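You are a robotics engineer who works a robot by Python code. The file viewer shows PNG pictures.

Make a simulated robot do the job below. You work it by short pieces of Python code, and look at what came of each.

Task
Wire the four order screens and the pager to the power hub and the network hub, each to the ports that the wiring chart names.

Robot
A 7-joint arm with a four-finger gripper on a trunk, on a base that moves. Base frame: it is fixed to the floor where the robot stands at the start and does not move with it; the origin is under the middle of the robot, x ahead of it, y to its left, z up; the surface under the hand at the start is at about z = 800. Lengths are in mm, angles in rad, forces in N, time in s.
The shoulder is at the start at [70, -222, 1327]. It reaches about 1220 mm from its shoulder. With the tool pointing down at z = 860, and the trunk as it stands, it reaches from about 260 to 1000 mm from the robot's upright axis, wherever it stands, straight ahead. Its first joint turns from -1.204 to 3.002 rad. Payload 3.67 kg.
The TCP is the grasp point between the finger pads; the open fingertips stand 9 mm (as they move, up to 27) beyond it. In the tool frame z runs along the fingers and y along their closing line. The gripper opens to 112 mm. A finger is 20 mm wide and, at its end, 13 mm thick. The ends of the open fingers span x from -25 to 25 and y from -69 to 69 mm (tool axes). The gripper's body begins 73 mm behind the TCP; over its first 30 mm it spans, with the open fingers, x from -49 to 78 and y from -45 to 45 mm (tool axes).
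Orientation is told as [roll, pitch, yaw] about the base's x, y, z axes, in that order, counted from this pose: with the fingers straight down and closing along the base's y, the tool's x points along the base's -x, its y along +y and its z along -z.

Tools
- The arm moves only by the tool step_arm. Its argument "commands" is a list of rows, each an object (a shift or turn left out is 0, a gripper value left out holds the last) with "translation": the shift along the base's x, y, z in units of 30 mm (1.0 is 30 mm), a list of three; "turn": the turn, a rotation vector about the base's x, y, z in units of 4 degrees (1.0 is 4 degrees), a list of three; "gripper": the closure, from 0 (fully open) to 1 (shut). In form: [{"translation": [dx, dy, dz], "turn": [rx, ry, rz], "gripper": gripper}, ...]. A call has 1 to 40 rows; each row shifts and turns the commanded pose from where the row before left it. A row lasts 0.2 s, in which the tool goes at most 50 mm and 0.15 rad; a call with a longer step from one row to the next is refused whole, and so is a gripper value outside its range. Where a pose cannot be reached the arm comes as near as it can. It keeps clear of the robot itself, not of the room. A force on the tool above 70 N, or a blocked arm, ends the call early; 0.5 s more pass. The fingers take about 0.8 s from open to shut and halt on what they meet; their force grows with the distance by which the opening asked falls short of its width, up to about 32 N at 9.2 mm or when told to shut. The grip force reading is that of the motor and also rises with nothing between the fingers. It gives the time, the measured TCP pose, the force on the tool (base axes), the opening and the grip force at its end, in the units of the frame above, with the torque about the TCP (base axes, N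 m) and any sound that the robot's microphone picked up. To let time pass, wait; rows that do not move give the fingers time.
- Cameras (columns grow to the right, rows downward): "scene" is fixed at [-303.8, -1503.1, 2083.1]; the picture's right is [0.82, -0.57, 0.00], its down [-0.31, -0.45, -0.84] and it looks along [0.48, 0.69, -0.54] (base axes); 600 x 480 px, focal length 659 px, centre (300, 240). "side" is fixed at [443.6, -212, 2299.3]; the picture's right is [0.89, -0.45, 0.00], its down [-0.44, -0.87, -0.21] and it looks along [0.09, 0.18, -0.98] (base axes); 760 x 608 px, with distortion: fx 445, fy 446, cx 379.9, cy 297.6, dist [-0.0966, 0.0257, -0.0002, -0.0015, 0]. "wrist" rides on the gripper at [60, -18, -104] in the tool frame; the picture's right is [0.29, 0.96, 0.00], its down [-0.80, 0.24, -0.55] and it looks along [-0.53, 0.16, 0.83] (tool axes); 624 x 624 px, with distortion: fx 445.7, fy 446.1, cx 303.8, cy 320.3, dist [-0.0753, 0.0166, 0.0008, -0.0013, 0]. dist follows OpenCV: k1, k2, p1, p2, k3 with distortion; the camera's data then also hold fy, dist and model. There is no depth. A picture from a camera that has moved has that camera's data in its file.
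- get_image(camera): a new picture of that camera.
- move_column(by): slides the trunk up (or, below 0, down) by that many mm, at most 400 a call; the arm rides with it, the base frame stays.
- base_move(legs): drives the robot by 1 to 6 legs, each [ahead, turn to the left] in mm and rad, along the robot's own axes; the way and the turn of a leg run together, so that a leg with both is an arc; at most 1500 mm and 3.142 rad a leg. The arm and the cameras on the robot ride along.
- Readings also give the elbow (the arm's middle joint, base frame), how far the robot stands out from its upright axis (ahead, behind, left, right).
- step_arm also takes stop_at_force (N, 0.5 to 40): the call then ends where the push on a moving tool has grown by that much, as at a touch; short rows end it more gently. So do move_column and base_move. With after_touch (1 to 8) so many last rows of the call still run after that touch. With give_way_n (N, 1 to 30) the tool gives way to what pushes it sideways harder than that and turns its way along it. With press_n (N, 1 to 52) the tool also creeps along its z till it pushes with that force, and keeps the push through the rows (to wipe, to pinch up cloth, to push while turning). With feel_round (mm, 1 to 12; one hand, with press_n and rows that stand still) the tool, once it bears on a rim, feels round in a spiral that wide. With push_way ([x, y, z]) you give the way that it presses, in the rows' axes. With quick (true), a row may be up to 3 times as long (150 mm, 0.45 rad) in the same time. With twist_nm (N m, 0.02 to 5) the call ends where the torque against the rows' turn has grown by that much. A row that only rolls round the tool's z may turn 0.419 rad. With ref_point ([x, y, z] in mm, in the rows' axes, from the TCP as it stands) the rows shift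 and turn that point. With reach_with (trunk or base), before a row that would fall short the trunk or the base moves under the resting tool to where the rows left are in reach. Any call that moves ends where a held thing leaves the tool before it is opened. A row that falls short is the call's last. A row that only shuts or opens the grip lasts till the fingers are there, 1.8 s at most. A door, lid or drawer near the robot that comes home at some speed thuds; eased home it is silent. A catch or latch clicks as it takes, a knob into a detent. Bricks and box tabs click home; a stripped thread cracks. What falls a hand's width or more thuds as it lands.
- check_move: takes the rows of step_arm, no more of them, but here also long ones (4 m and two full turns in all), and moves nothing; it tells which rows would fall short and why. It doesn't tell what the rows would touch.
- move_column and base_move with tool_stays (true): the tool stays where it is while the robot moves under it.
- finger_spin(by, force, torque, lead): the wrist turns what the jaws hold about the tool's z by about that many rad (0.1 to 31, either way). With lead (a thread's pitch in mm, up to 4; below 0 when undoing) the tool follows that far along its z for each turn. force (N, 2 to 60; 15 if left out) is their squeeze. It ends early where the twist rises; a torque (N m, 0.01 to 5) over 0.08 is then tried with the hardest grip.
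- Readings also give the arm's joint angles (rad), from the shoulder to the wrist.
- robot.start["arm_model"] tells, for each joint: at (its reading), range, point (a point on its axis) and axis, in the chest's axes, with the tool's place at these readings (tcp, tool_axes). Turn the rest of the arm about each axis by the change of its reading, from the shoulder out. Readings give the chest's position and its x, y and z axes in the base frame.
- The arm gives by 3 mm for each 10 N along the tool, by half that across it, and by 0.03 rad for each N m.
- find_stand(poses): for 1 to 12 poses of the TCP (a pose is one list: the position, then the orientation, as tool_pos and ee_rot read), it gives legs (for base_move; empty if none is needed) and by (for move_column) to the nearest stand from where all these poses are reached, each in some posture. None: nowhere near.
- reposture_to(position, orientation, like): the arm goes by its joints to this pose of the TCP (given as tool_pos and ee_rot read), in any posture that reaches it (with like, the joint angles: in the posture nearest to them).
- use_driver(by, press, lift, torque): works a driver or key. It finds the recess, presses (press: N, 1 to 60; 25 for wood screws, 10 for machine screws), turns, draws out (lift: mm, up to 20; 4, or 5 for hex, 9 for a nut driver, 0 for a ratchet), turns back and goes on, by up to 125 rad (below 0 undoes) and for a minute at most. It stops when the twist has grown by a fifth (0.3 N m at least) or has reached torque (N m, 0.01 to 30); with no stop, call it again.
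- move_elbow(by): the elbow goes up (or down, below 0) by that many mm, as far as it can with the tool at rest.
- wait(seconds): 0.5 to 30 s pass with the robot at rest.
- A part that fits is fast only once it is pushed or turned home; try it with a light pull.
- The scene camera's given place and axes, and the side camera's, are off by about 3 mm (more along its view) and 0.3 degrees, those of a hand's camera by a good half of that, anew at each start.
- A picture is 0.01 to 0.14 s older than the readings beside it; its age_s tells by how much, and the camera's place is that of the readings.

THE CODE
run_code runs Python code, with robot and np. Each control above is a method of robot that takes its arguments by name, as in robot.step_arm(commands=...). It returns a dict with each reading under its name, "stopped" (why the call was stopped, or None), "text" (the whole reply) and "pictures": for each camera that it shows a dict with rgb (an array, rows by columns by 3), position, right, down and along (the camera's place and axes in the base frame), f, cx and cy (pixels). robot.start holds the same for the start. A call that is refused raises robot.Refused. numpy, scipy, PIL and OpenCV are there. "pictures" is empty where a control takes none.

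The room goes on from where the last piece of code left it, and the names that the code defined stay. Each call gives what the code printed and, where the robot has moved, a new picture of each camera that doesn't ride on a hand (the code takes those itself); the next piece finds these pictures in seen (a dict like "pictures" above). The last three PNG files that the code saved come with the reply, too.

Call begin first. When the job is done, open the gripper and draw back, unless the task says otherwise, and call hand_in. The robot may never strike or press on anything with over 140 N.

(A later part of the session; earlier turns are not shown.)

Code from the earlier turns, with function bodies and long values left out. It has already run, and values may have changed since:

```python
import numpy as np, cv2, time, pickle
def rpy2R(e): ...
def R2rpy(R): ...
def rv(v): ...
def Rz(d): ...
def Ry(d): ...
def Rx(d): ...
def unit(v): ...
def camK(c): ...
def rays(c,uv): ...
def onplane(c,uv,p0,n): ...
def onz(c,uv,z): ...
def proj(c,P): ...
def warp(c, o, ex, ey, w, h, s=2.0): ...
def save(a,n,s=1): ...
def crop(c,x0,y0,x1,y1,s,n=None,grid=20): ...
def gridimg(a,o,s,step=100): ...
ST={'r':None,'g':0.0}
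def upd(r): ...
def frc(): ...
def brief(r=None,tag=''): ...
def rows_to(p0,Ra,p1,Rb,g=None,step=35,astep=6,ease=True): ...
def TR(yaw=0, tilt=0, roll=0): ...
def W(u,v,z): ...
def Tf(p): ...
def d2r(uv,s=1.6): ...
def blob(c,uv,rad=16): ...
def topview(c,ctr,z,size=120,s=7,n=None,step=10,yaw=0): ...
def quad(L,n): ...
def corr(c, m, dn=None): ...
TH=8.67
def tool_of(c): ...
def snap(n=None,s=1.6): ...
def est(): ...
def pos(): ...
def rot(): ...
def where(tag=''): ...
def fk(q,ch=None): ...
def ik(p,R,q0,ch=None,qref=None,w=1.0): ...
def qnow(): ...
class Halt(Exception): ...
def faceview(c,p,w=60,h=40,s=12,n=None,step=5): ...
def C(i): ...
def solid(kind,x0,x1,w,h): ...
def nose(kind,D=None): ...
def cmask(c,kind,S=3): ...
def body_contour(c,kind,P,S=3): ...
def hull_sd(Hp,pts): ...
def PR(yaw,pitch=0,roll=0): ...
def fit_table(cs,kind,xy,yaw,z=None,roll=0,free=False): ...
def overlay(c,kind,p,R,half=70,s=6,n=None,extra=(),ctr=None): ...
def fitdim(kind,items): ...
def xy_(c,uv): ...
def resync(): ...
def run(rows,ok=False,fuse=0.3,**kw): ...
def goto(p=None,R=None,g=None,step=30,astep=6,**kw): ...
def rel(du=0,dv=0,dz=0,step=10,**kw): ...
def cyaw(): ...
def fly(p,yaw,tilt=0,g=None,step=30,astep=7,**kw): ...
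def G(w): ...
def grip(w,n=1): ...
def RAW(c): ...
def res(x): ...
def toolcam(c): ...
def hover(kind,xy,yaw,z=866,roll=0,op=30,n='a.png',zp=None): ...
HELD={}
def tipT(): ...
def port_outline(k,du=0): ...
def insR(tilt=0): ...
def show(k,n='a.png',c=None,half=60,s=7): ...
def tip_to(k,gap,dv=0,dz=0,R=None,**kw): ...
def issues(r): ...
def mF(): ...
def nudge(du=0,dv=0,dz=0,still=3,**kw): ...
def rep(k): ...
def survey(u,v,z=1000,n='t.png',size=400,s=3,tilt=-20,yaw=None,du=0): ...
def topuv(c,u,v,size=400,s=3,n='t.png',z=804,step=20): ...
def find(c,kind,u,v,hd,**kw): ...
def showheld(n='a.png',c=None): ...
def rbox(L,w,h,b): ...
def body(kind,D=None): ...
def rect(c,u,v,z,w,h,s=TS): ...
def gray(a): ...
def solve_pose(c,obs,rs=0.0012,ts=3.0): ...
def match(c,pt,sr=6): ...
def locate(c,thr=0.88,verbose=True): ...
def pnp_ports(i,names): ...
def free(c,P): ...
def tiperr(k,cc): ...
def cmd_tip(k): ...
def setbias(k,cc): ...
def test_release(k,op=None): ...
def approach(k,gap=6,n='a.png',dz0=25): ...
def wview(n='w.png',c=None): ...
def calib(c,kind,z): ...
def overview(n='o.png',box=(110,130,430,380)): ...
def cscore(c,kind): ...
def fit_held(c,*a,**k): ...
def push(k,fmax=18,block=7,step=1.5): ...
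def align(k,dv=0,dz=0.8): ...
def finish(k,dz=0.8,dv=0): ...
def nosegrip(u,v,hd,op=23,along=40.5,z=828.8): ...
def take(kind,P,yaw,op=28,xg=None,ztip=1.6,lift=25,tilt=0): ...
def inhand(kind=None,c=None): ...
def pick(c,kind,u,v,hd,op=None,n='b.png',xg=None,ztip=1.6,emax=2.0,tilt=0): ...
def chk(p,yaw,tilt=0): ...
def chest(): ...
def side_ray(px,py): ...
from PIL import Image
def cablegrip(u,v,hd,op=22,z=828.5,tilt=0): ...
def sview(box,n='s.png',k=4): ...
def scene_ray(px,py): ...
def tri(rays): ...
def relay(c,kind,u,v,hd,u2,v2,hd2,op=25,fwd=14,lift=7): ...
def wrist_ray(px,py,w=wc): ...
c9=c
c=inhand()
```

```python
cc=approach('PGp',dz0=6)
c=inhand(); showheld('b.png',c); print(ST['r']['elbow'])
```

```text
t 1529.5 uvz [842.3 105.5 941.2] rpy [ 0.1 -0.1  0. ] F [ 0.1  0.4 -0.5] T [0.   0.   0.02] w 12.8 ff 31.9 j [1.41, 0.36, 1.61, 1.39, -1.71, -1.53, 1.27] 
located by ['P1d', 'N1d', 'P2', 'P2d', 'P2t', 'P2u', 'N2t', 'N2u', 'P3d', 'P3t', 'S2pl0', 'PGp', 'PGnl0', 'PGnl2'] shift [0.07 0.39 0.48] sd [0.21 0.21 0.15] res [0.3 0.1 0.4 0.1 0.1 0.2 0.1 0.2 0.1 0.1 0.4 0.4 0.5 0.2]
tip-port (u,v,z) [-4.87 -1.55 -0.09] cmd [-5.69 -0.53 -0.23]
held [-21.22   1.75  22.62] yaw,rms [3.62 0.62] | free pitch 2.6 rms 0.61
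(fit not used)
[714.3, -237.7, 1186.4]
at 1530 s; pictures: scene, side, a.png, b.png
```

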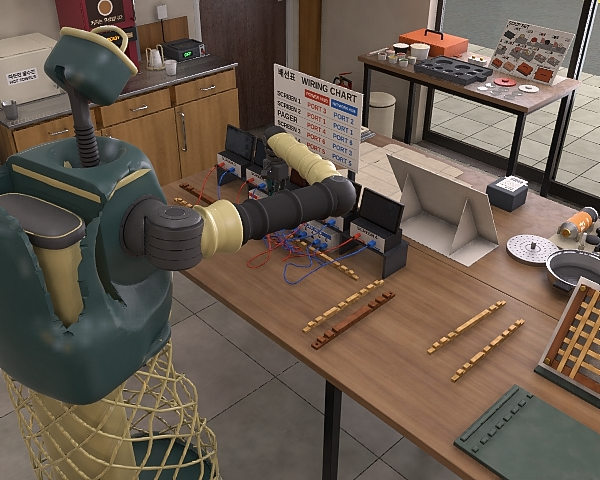

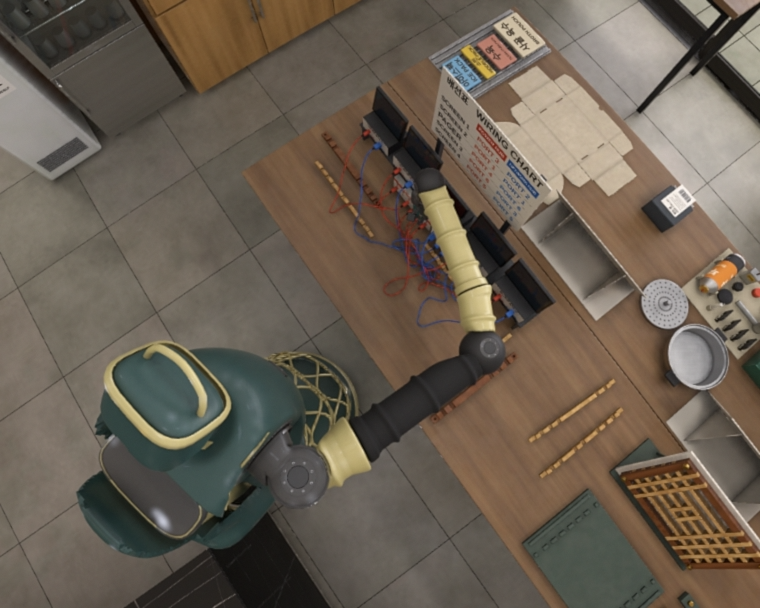

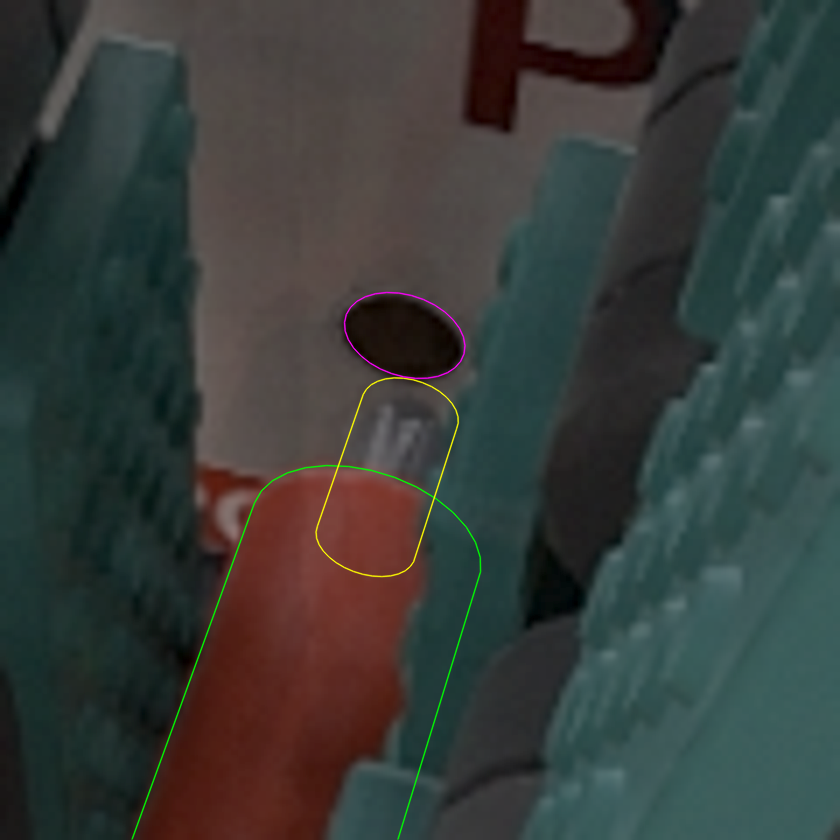

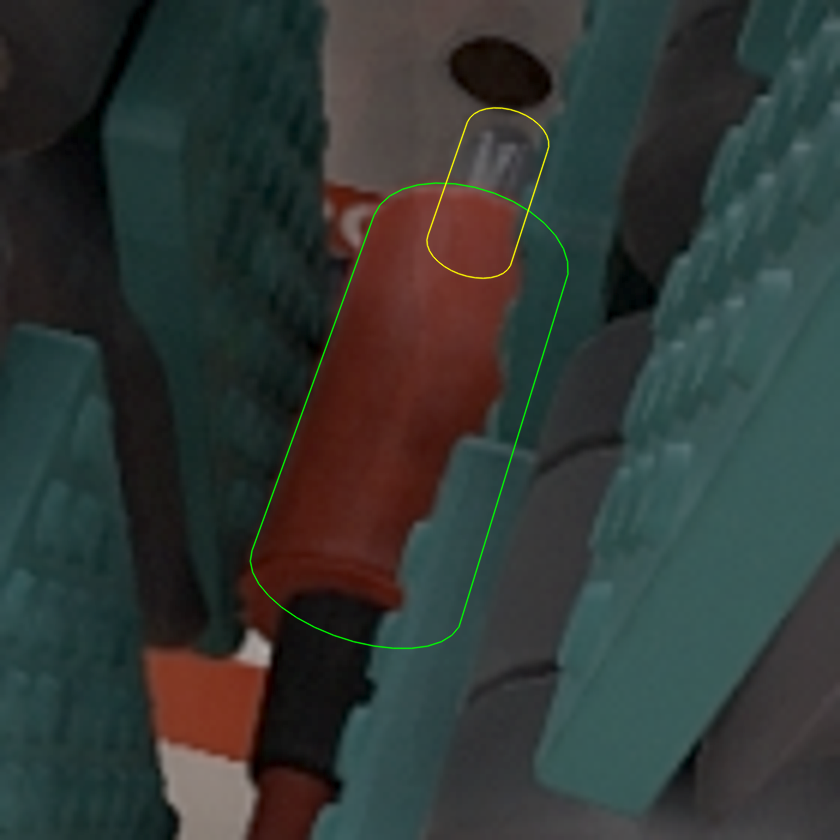

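```python
finish('PGp',dz=0.9)
fly(W(770,105,1020),TH,5,g=G(50))
r=upd(robot.move_elbow(by=120)); resync(); print(r['elbow']); where()
c=survey(700,60,1100,size=600,s=1.7)
```

```text
>> ['heard: snap']
  (off by [-7.05  0.8   0.31] [-0.41  0.92 -0.05] )
-0.9:(0 0 -0) 0.2:(-1 -1 -1) 1.2:(-2 -2 -1) 2.1:(-4 -3 -1) 3.0:(-5 -3 -1) 3.9:(-7 -3 -2) 5.0:(-8 -2 -2) 5.2:(-11 -2 -2) 7.8:(-8 -1 -1) 9.1:(-9 -2 -1)* 9.2:(-12 -4 -1) 9.4:(-16 -2 -1) 8.6:(-22 -4 -2)
pull test F [ 3.3  1.3 -1.6] tip [9.2 0.3 0.6]
released t 1544.8 uvz [839.6 106.8 975. ] rpy [0.1 0.3 0. ] F [-0.2  0.4 -0.4] T [-0.01  0.03  0.01] w 19.3 ff 0.0 j [1.45, 0.36, 1.63, 1.4, -1.68, -1.57, 1.28] 
[718.9, -259.6, 1279.7]
 t 1547.5 uvz [ 769.1  105.2 1020.2] rpy [-0.3 -5.  -0.1] F [0.7 0.3 1.2] T [-0.04  0.04  0.02] w 50.2 ff 0.0 j [1.58, 0.41, 1.49, 1.64, -1.66, -1.48, 1.49]
at 1549 s; pictures: scene, side, t.png
```

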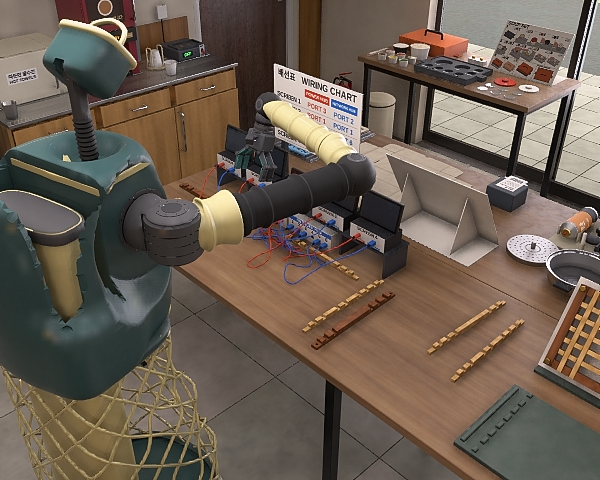

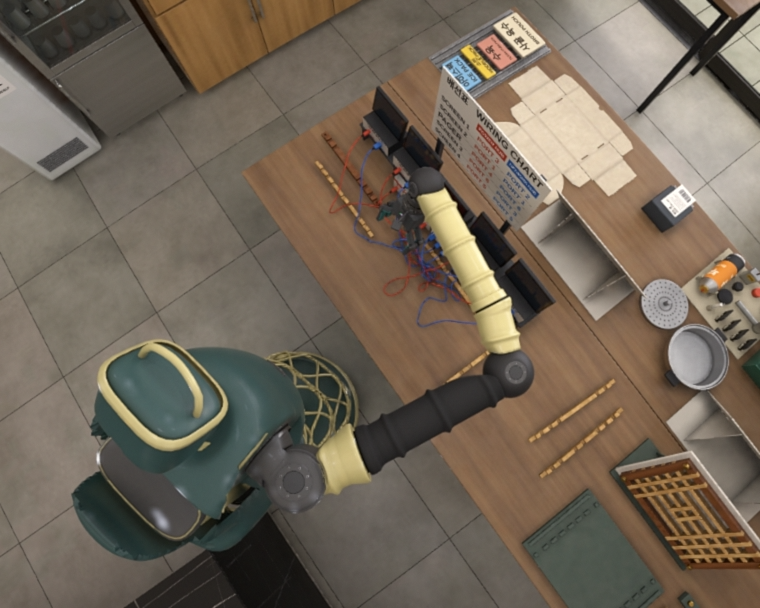

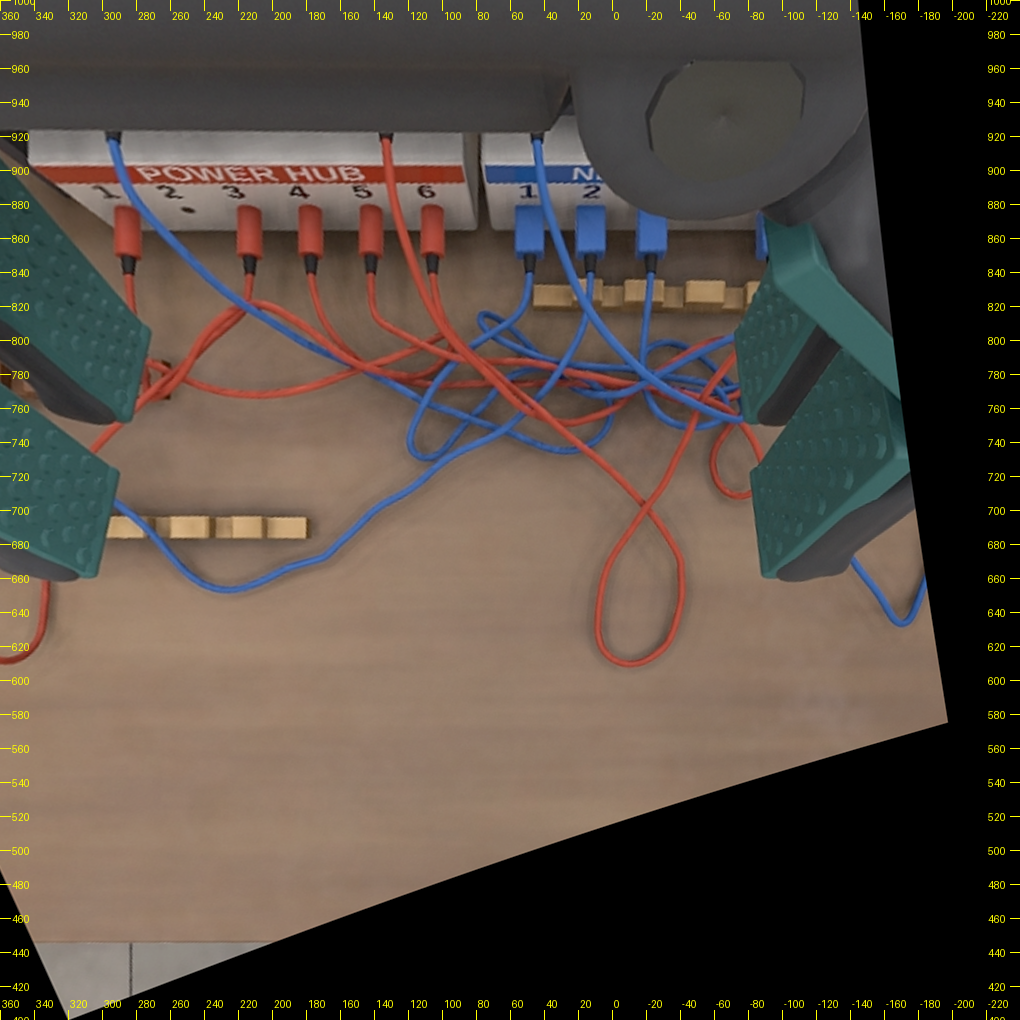

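```python
fly(W(700,-190,1010),TH,8,g=0.0); wview('v1.png')
fly(W(700,60,1010),TH,8,g=0.0); wview('v2.png')
print(chk(W(700,310,1010),TH+10,8))
fly(W(700,310,1010),TH+10,8,g=0.0); wview('v3.png'); where()
```

```text
every row is in reach
 t 1556.9 uvz [ 699.6  310.2 1009.3] rpy [ 0.1 -8.   9.9] F [-0.8 -0.5 -0.7] T [ 0.04 -0.04  0.03] w 111.8 ff 0.0 j [1.58, 0.04, 1.51, 1.4, -1.69, -1.49, 1.45]
at 1557 s; pictures: scene, side, v1.png, v2.png, v3.png
```

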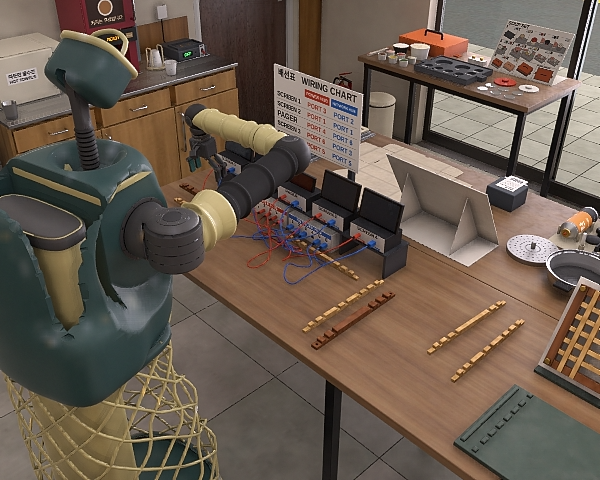

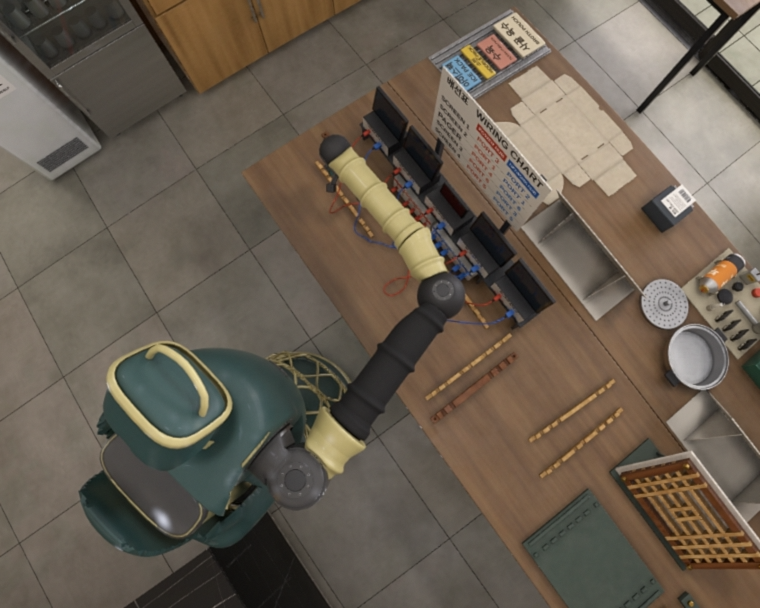

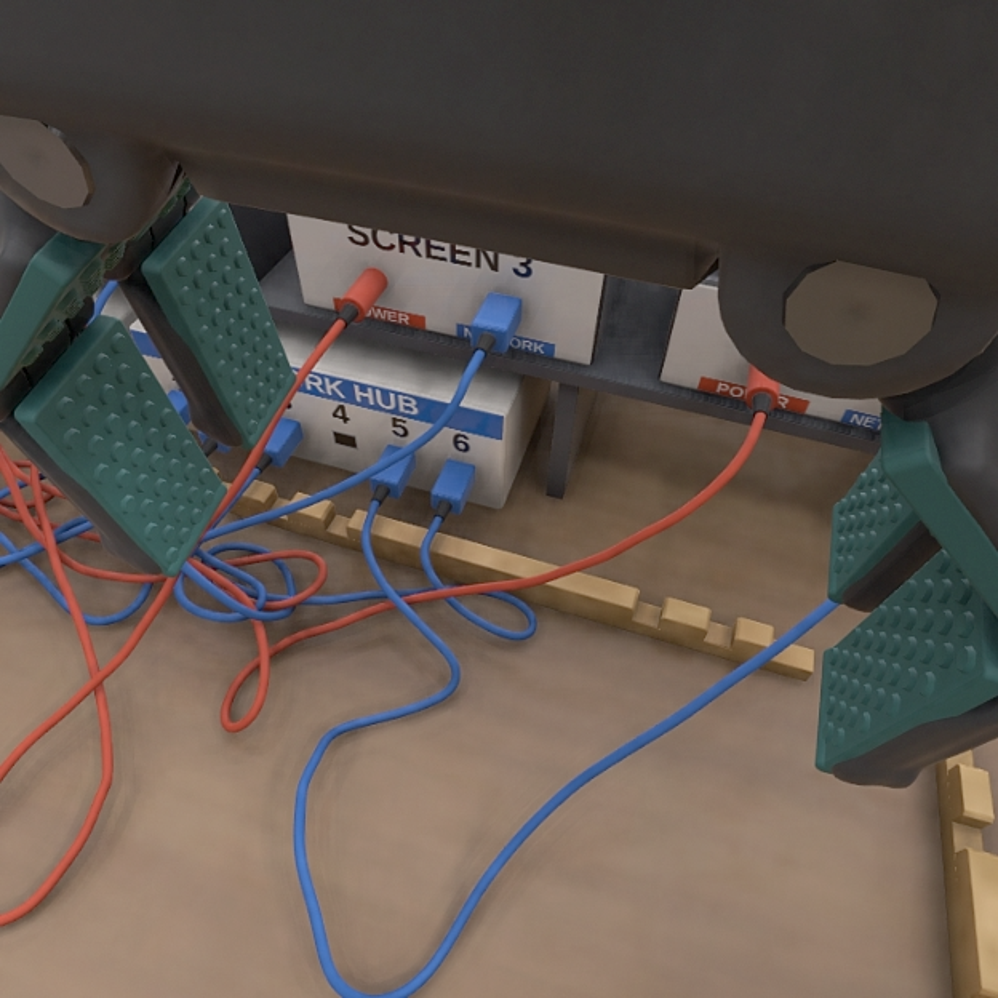

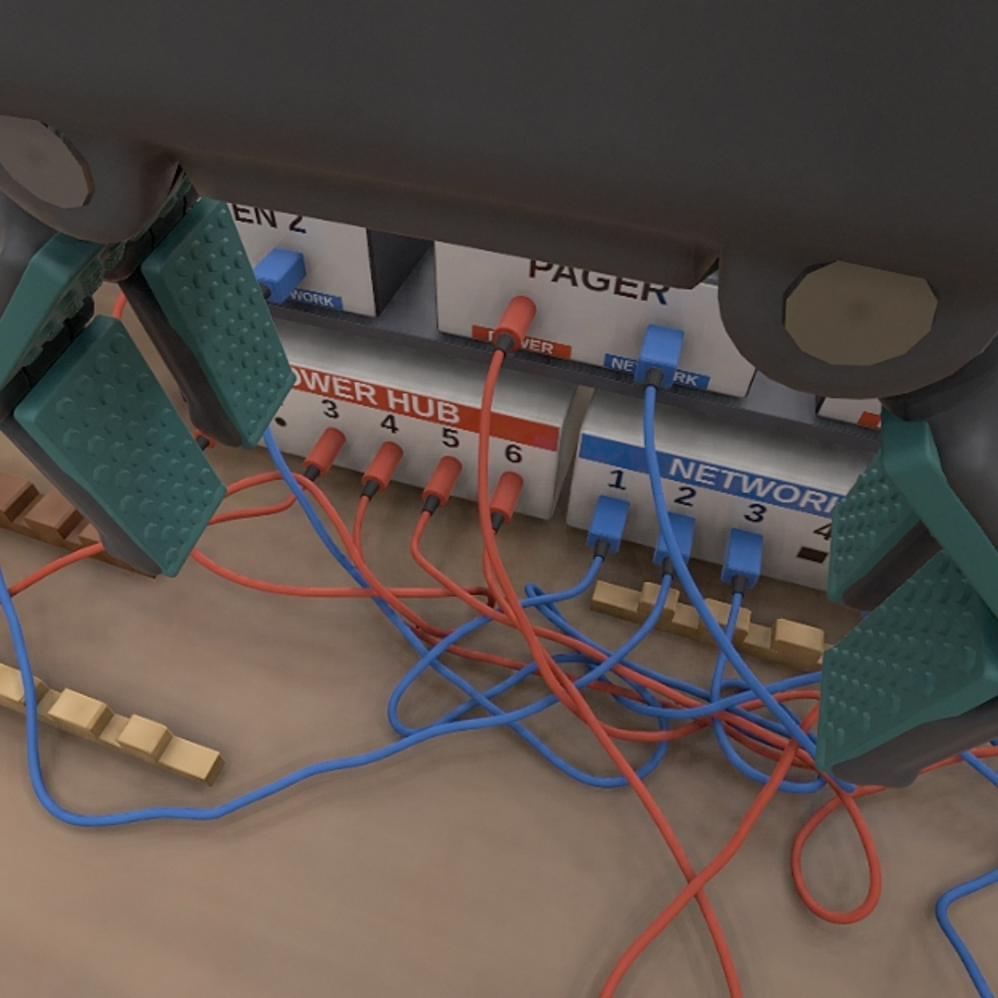

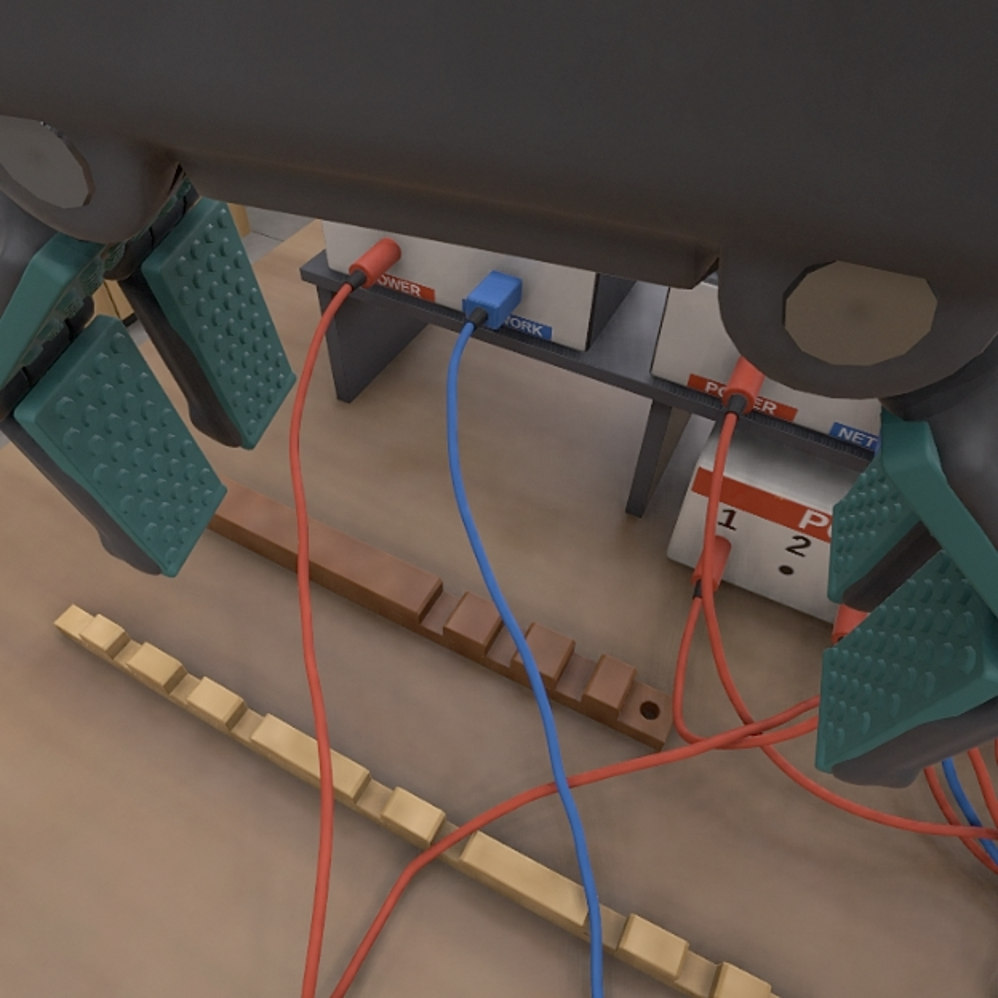

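```python
fly(W(700,250,1020),TH,10,g=0.0); a=robot.get_image(camera='wrist')['pictures']['wrist']['rgb']
fly(W(700,-290,1020),TH,10,g=0.0); b=robot.get_image(camera='wrist')['pictures']['wrist']['rgb']
Image.fromarray(np.hstack([a[120:420,130:540],b[120:420,130:540]])).resize((1640,600),Image.BICUBIC).save('v1.png')
fly(W(400,-450,1150),TH,0,g=0.0)
r=upd(robot.base_move(legs=[[0,-0.35]])); resync(); ST['yaw']=cyaw(); where(); print(r['stopped'],chest())
upd(robot.wait(seconds=3))
s0=robot.start['pictures']['side']['rgb']; s1=robot.get_image(camera='side')['pictures']['side']['rgb']
box=(slice(60,600),slice(240,760))
Image.fromarray(np.hstack([s0[box],s1[box]])).resize((1768,918),Image.BICUBIC).save('v2.png')
overview('v3.png',(170,50,430,300))
```

```text
Traceback (most recent call last):
  File "code150", line 4, in <module>
    fly(W(400,-450,1150),TH,0,g=0.0)
    ~~~^^^^^^^^^^^^^^^^^^^^^^^^^^^^^
Halt: check: would fall short: row 9, 10, 11, 12, 13, 14, 15 (row 9: joint 4 at its end (1 is at the shoulder); short by 29.0 mm and 0.017 rad; the last pose is in reach with the trunk moved by -150.0 mm; with reach_with the robot looks for a place from which the rows are in reach)
at 1563 s; pictures: scene, side, v1.png
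```

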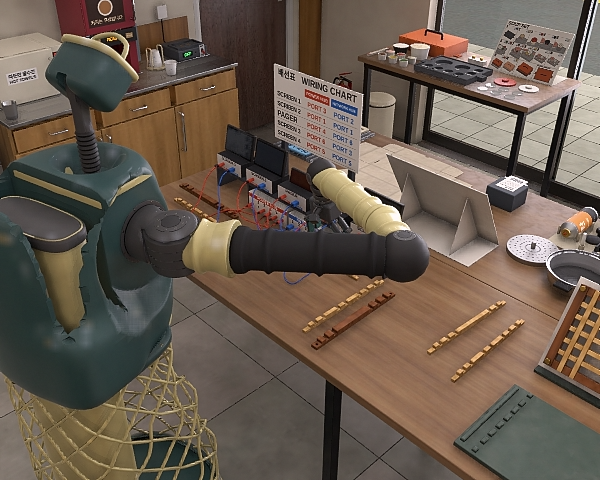

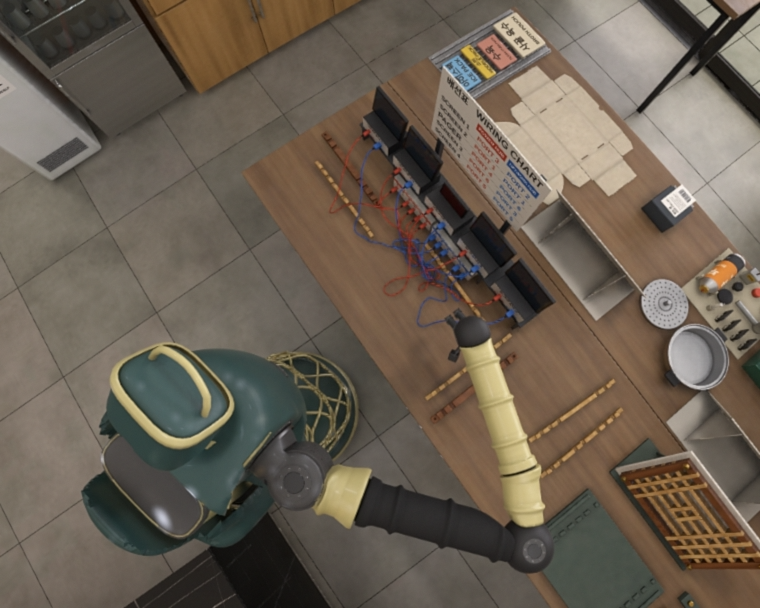

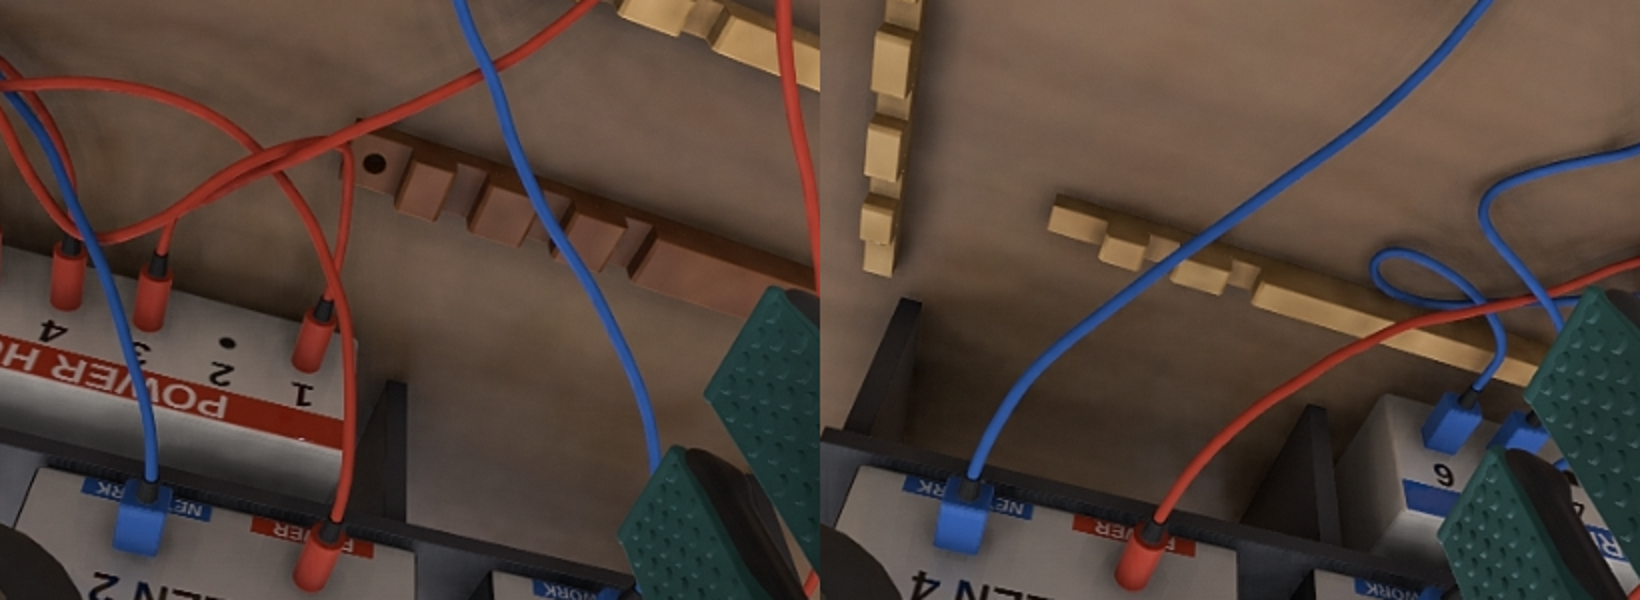

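```python
fly(W(610,-250,1160),TH,0,g=0.0)
r=upd(robot.base_move(legs=[[0,-0.35],[-150,0]])); resync(); ST['yaw']=cyaw(); where(); print(r['stopped'],chest())
upd(robot.wait(seconds=3))
s0=robot.start['pictures']['side']['rgb']; s1=robot.get_image(camera='side')['pictures']['side']['rgb']
box=(slice(60,600),slice(240,760))
Image.fromarray(np.hstack([s0[box],s1[box]])).resize((1768,918),Image.BICUBIC).save('v2.png')
overview('v3.png',(170,50,430,300))
```

```text
t 1568.0 uvz [ 385.5 -426.8 1160.2] rpy [  0.   -0.  -19.8] F [ 0.7  0.5 -0.3] T [ 0.02 -0.01  0.  ] w 111.8 ff 0.2 j [1.87, 1.16, 1.53, 2.29, -1.32, -1.67, 1.38] 
None [-100.4, -124.0, 1255.4] [[0.9987, 0.0511, -0.0003], [-0.0511, 0.9987, 0.0009], [0.0003, -0.0009, 1.0]] base [-101.8, -120.6, 0.05]
at 1571 s; pictures: scene, side, v2.png, v3.png
```

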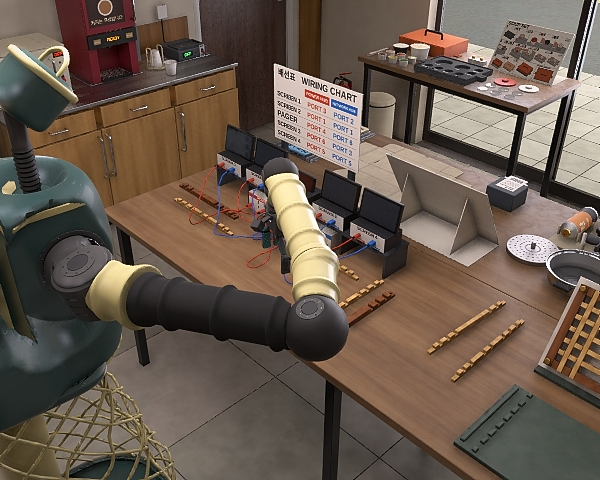

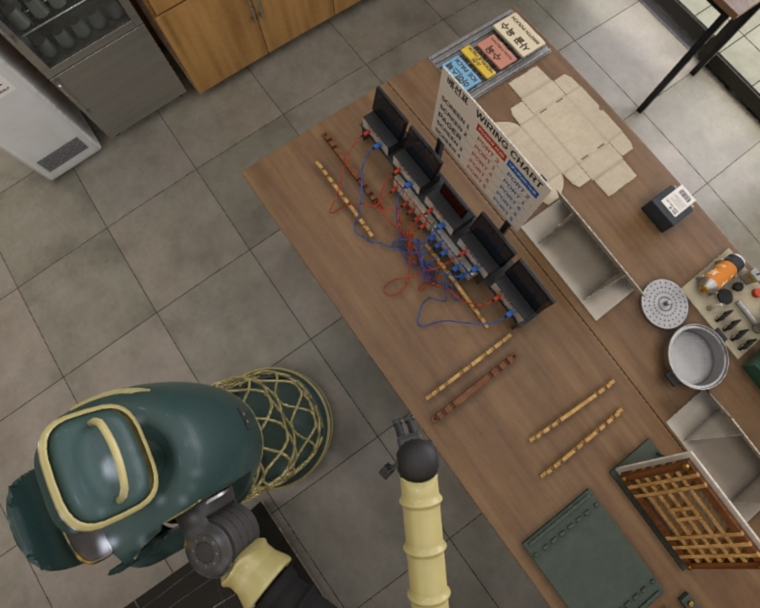

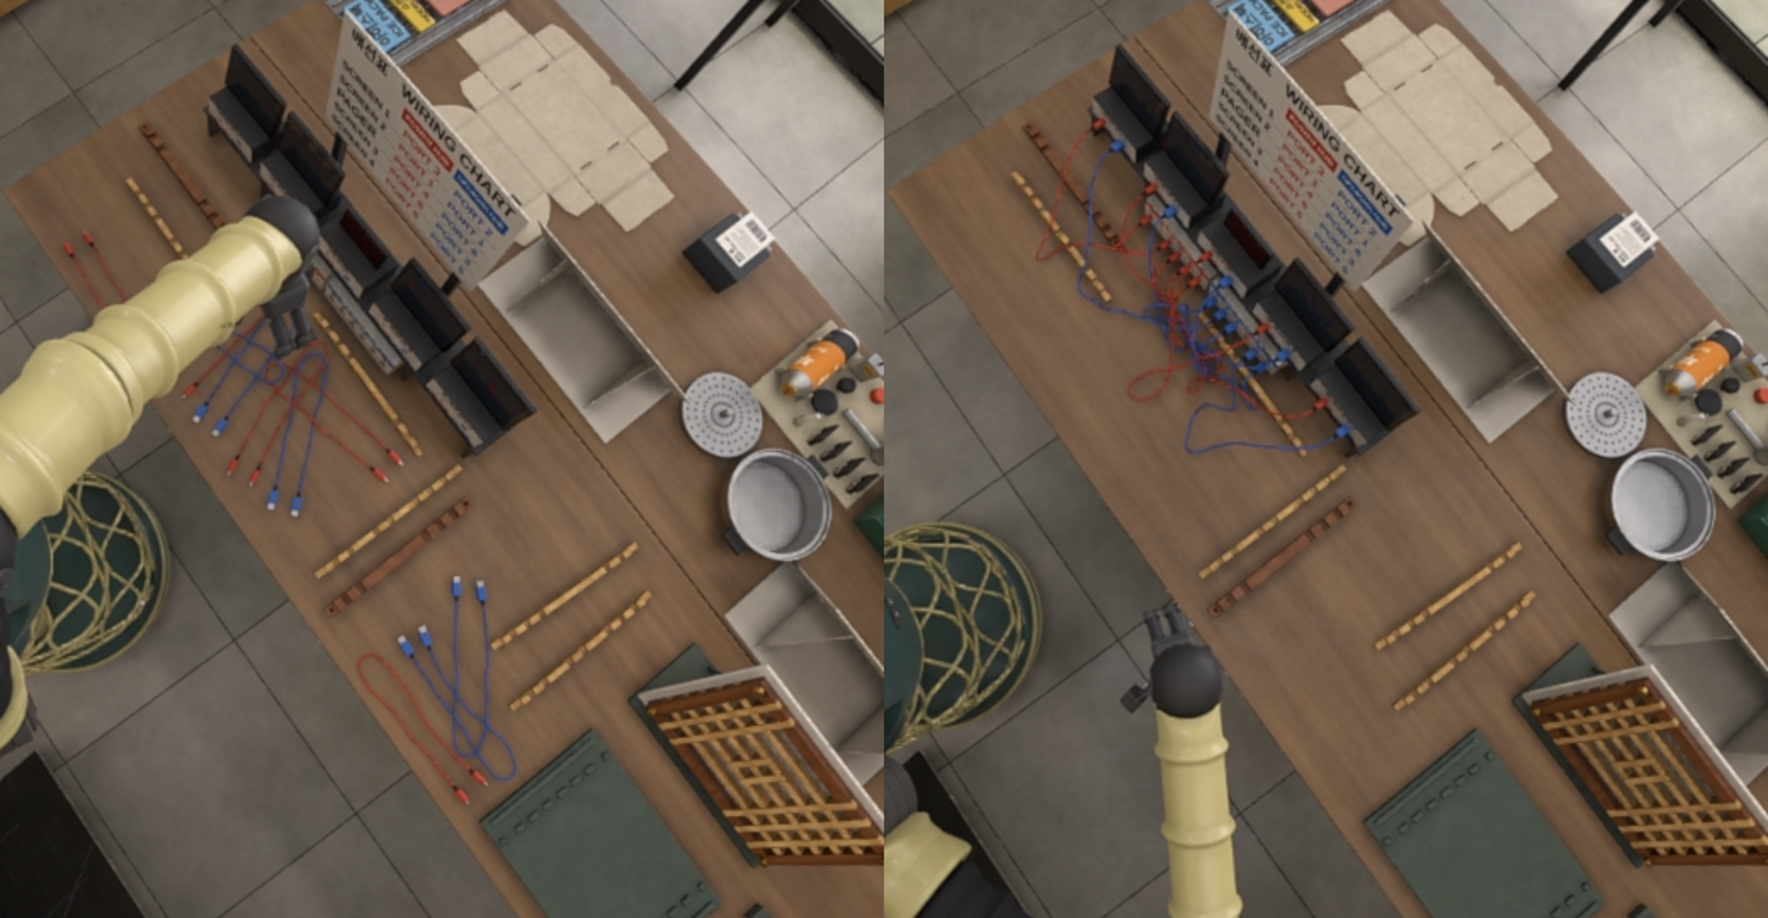

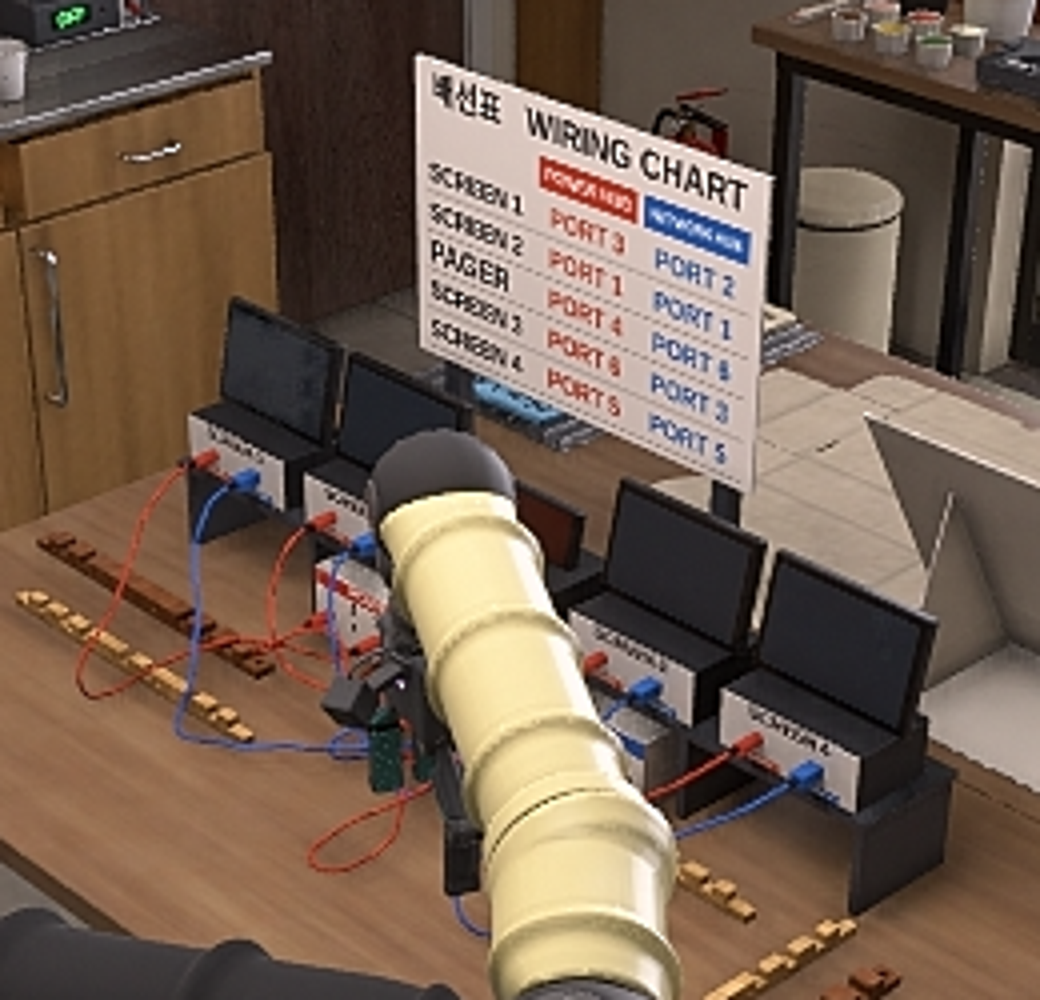

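Request:
hand_in()

```text
Handed in.
```

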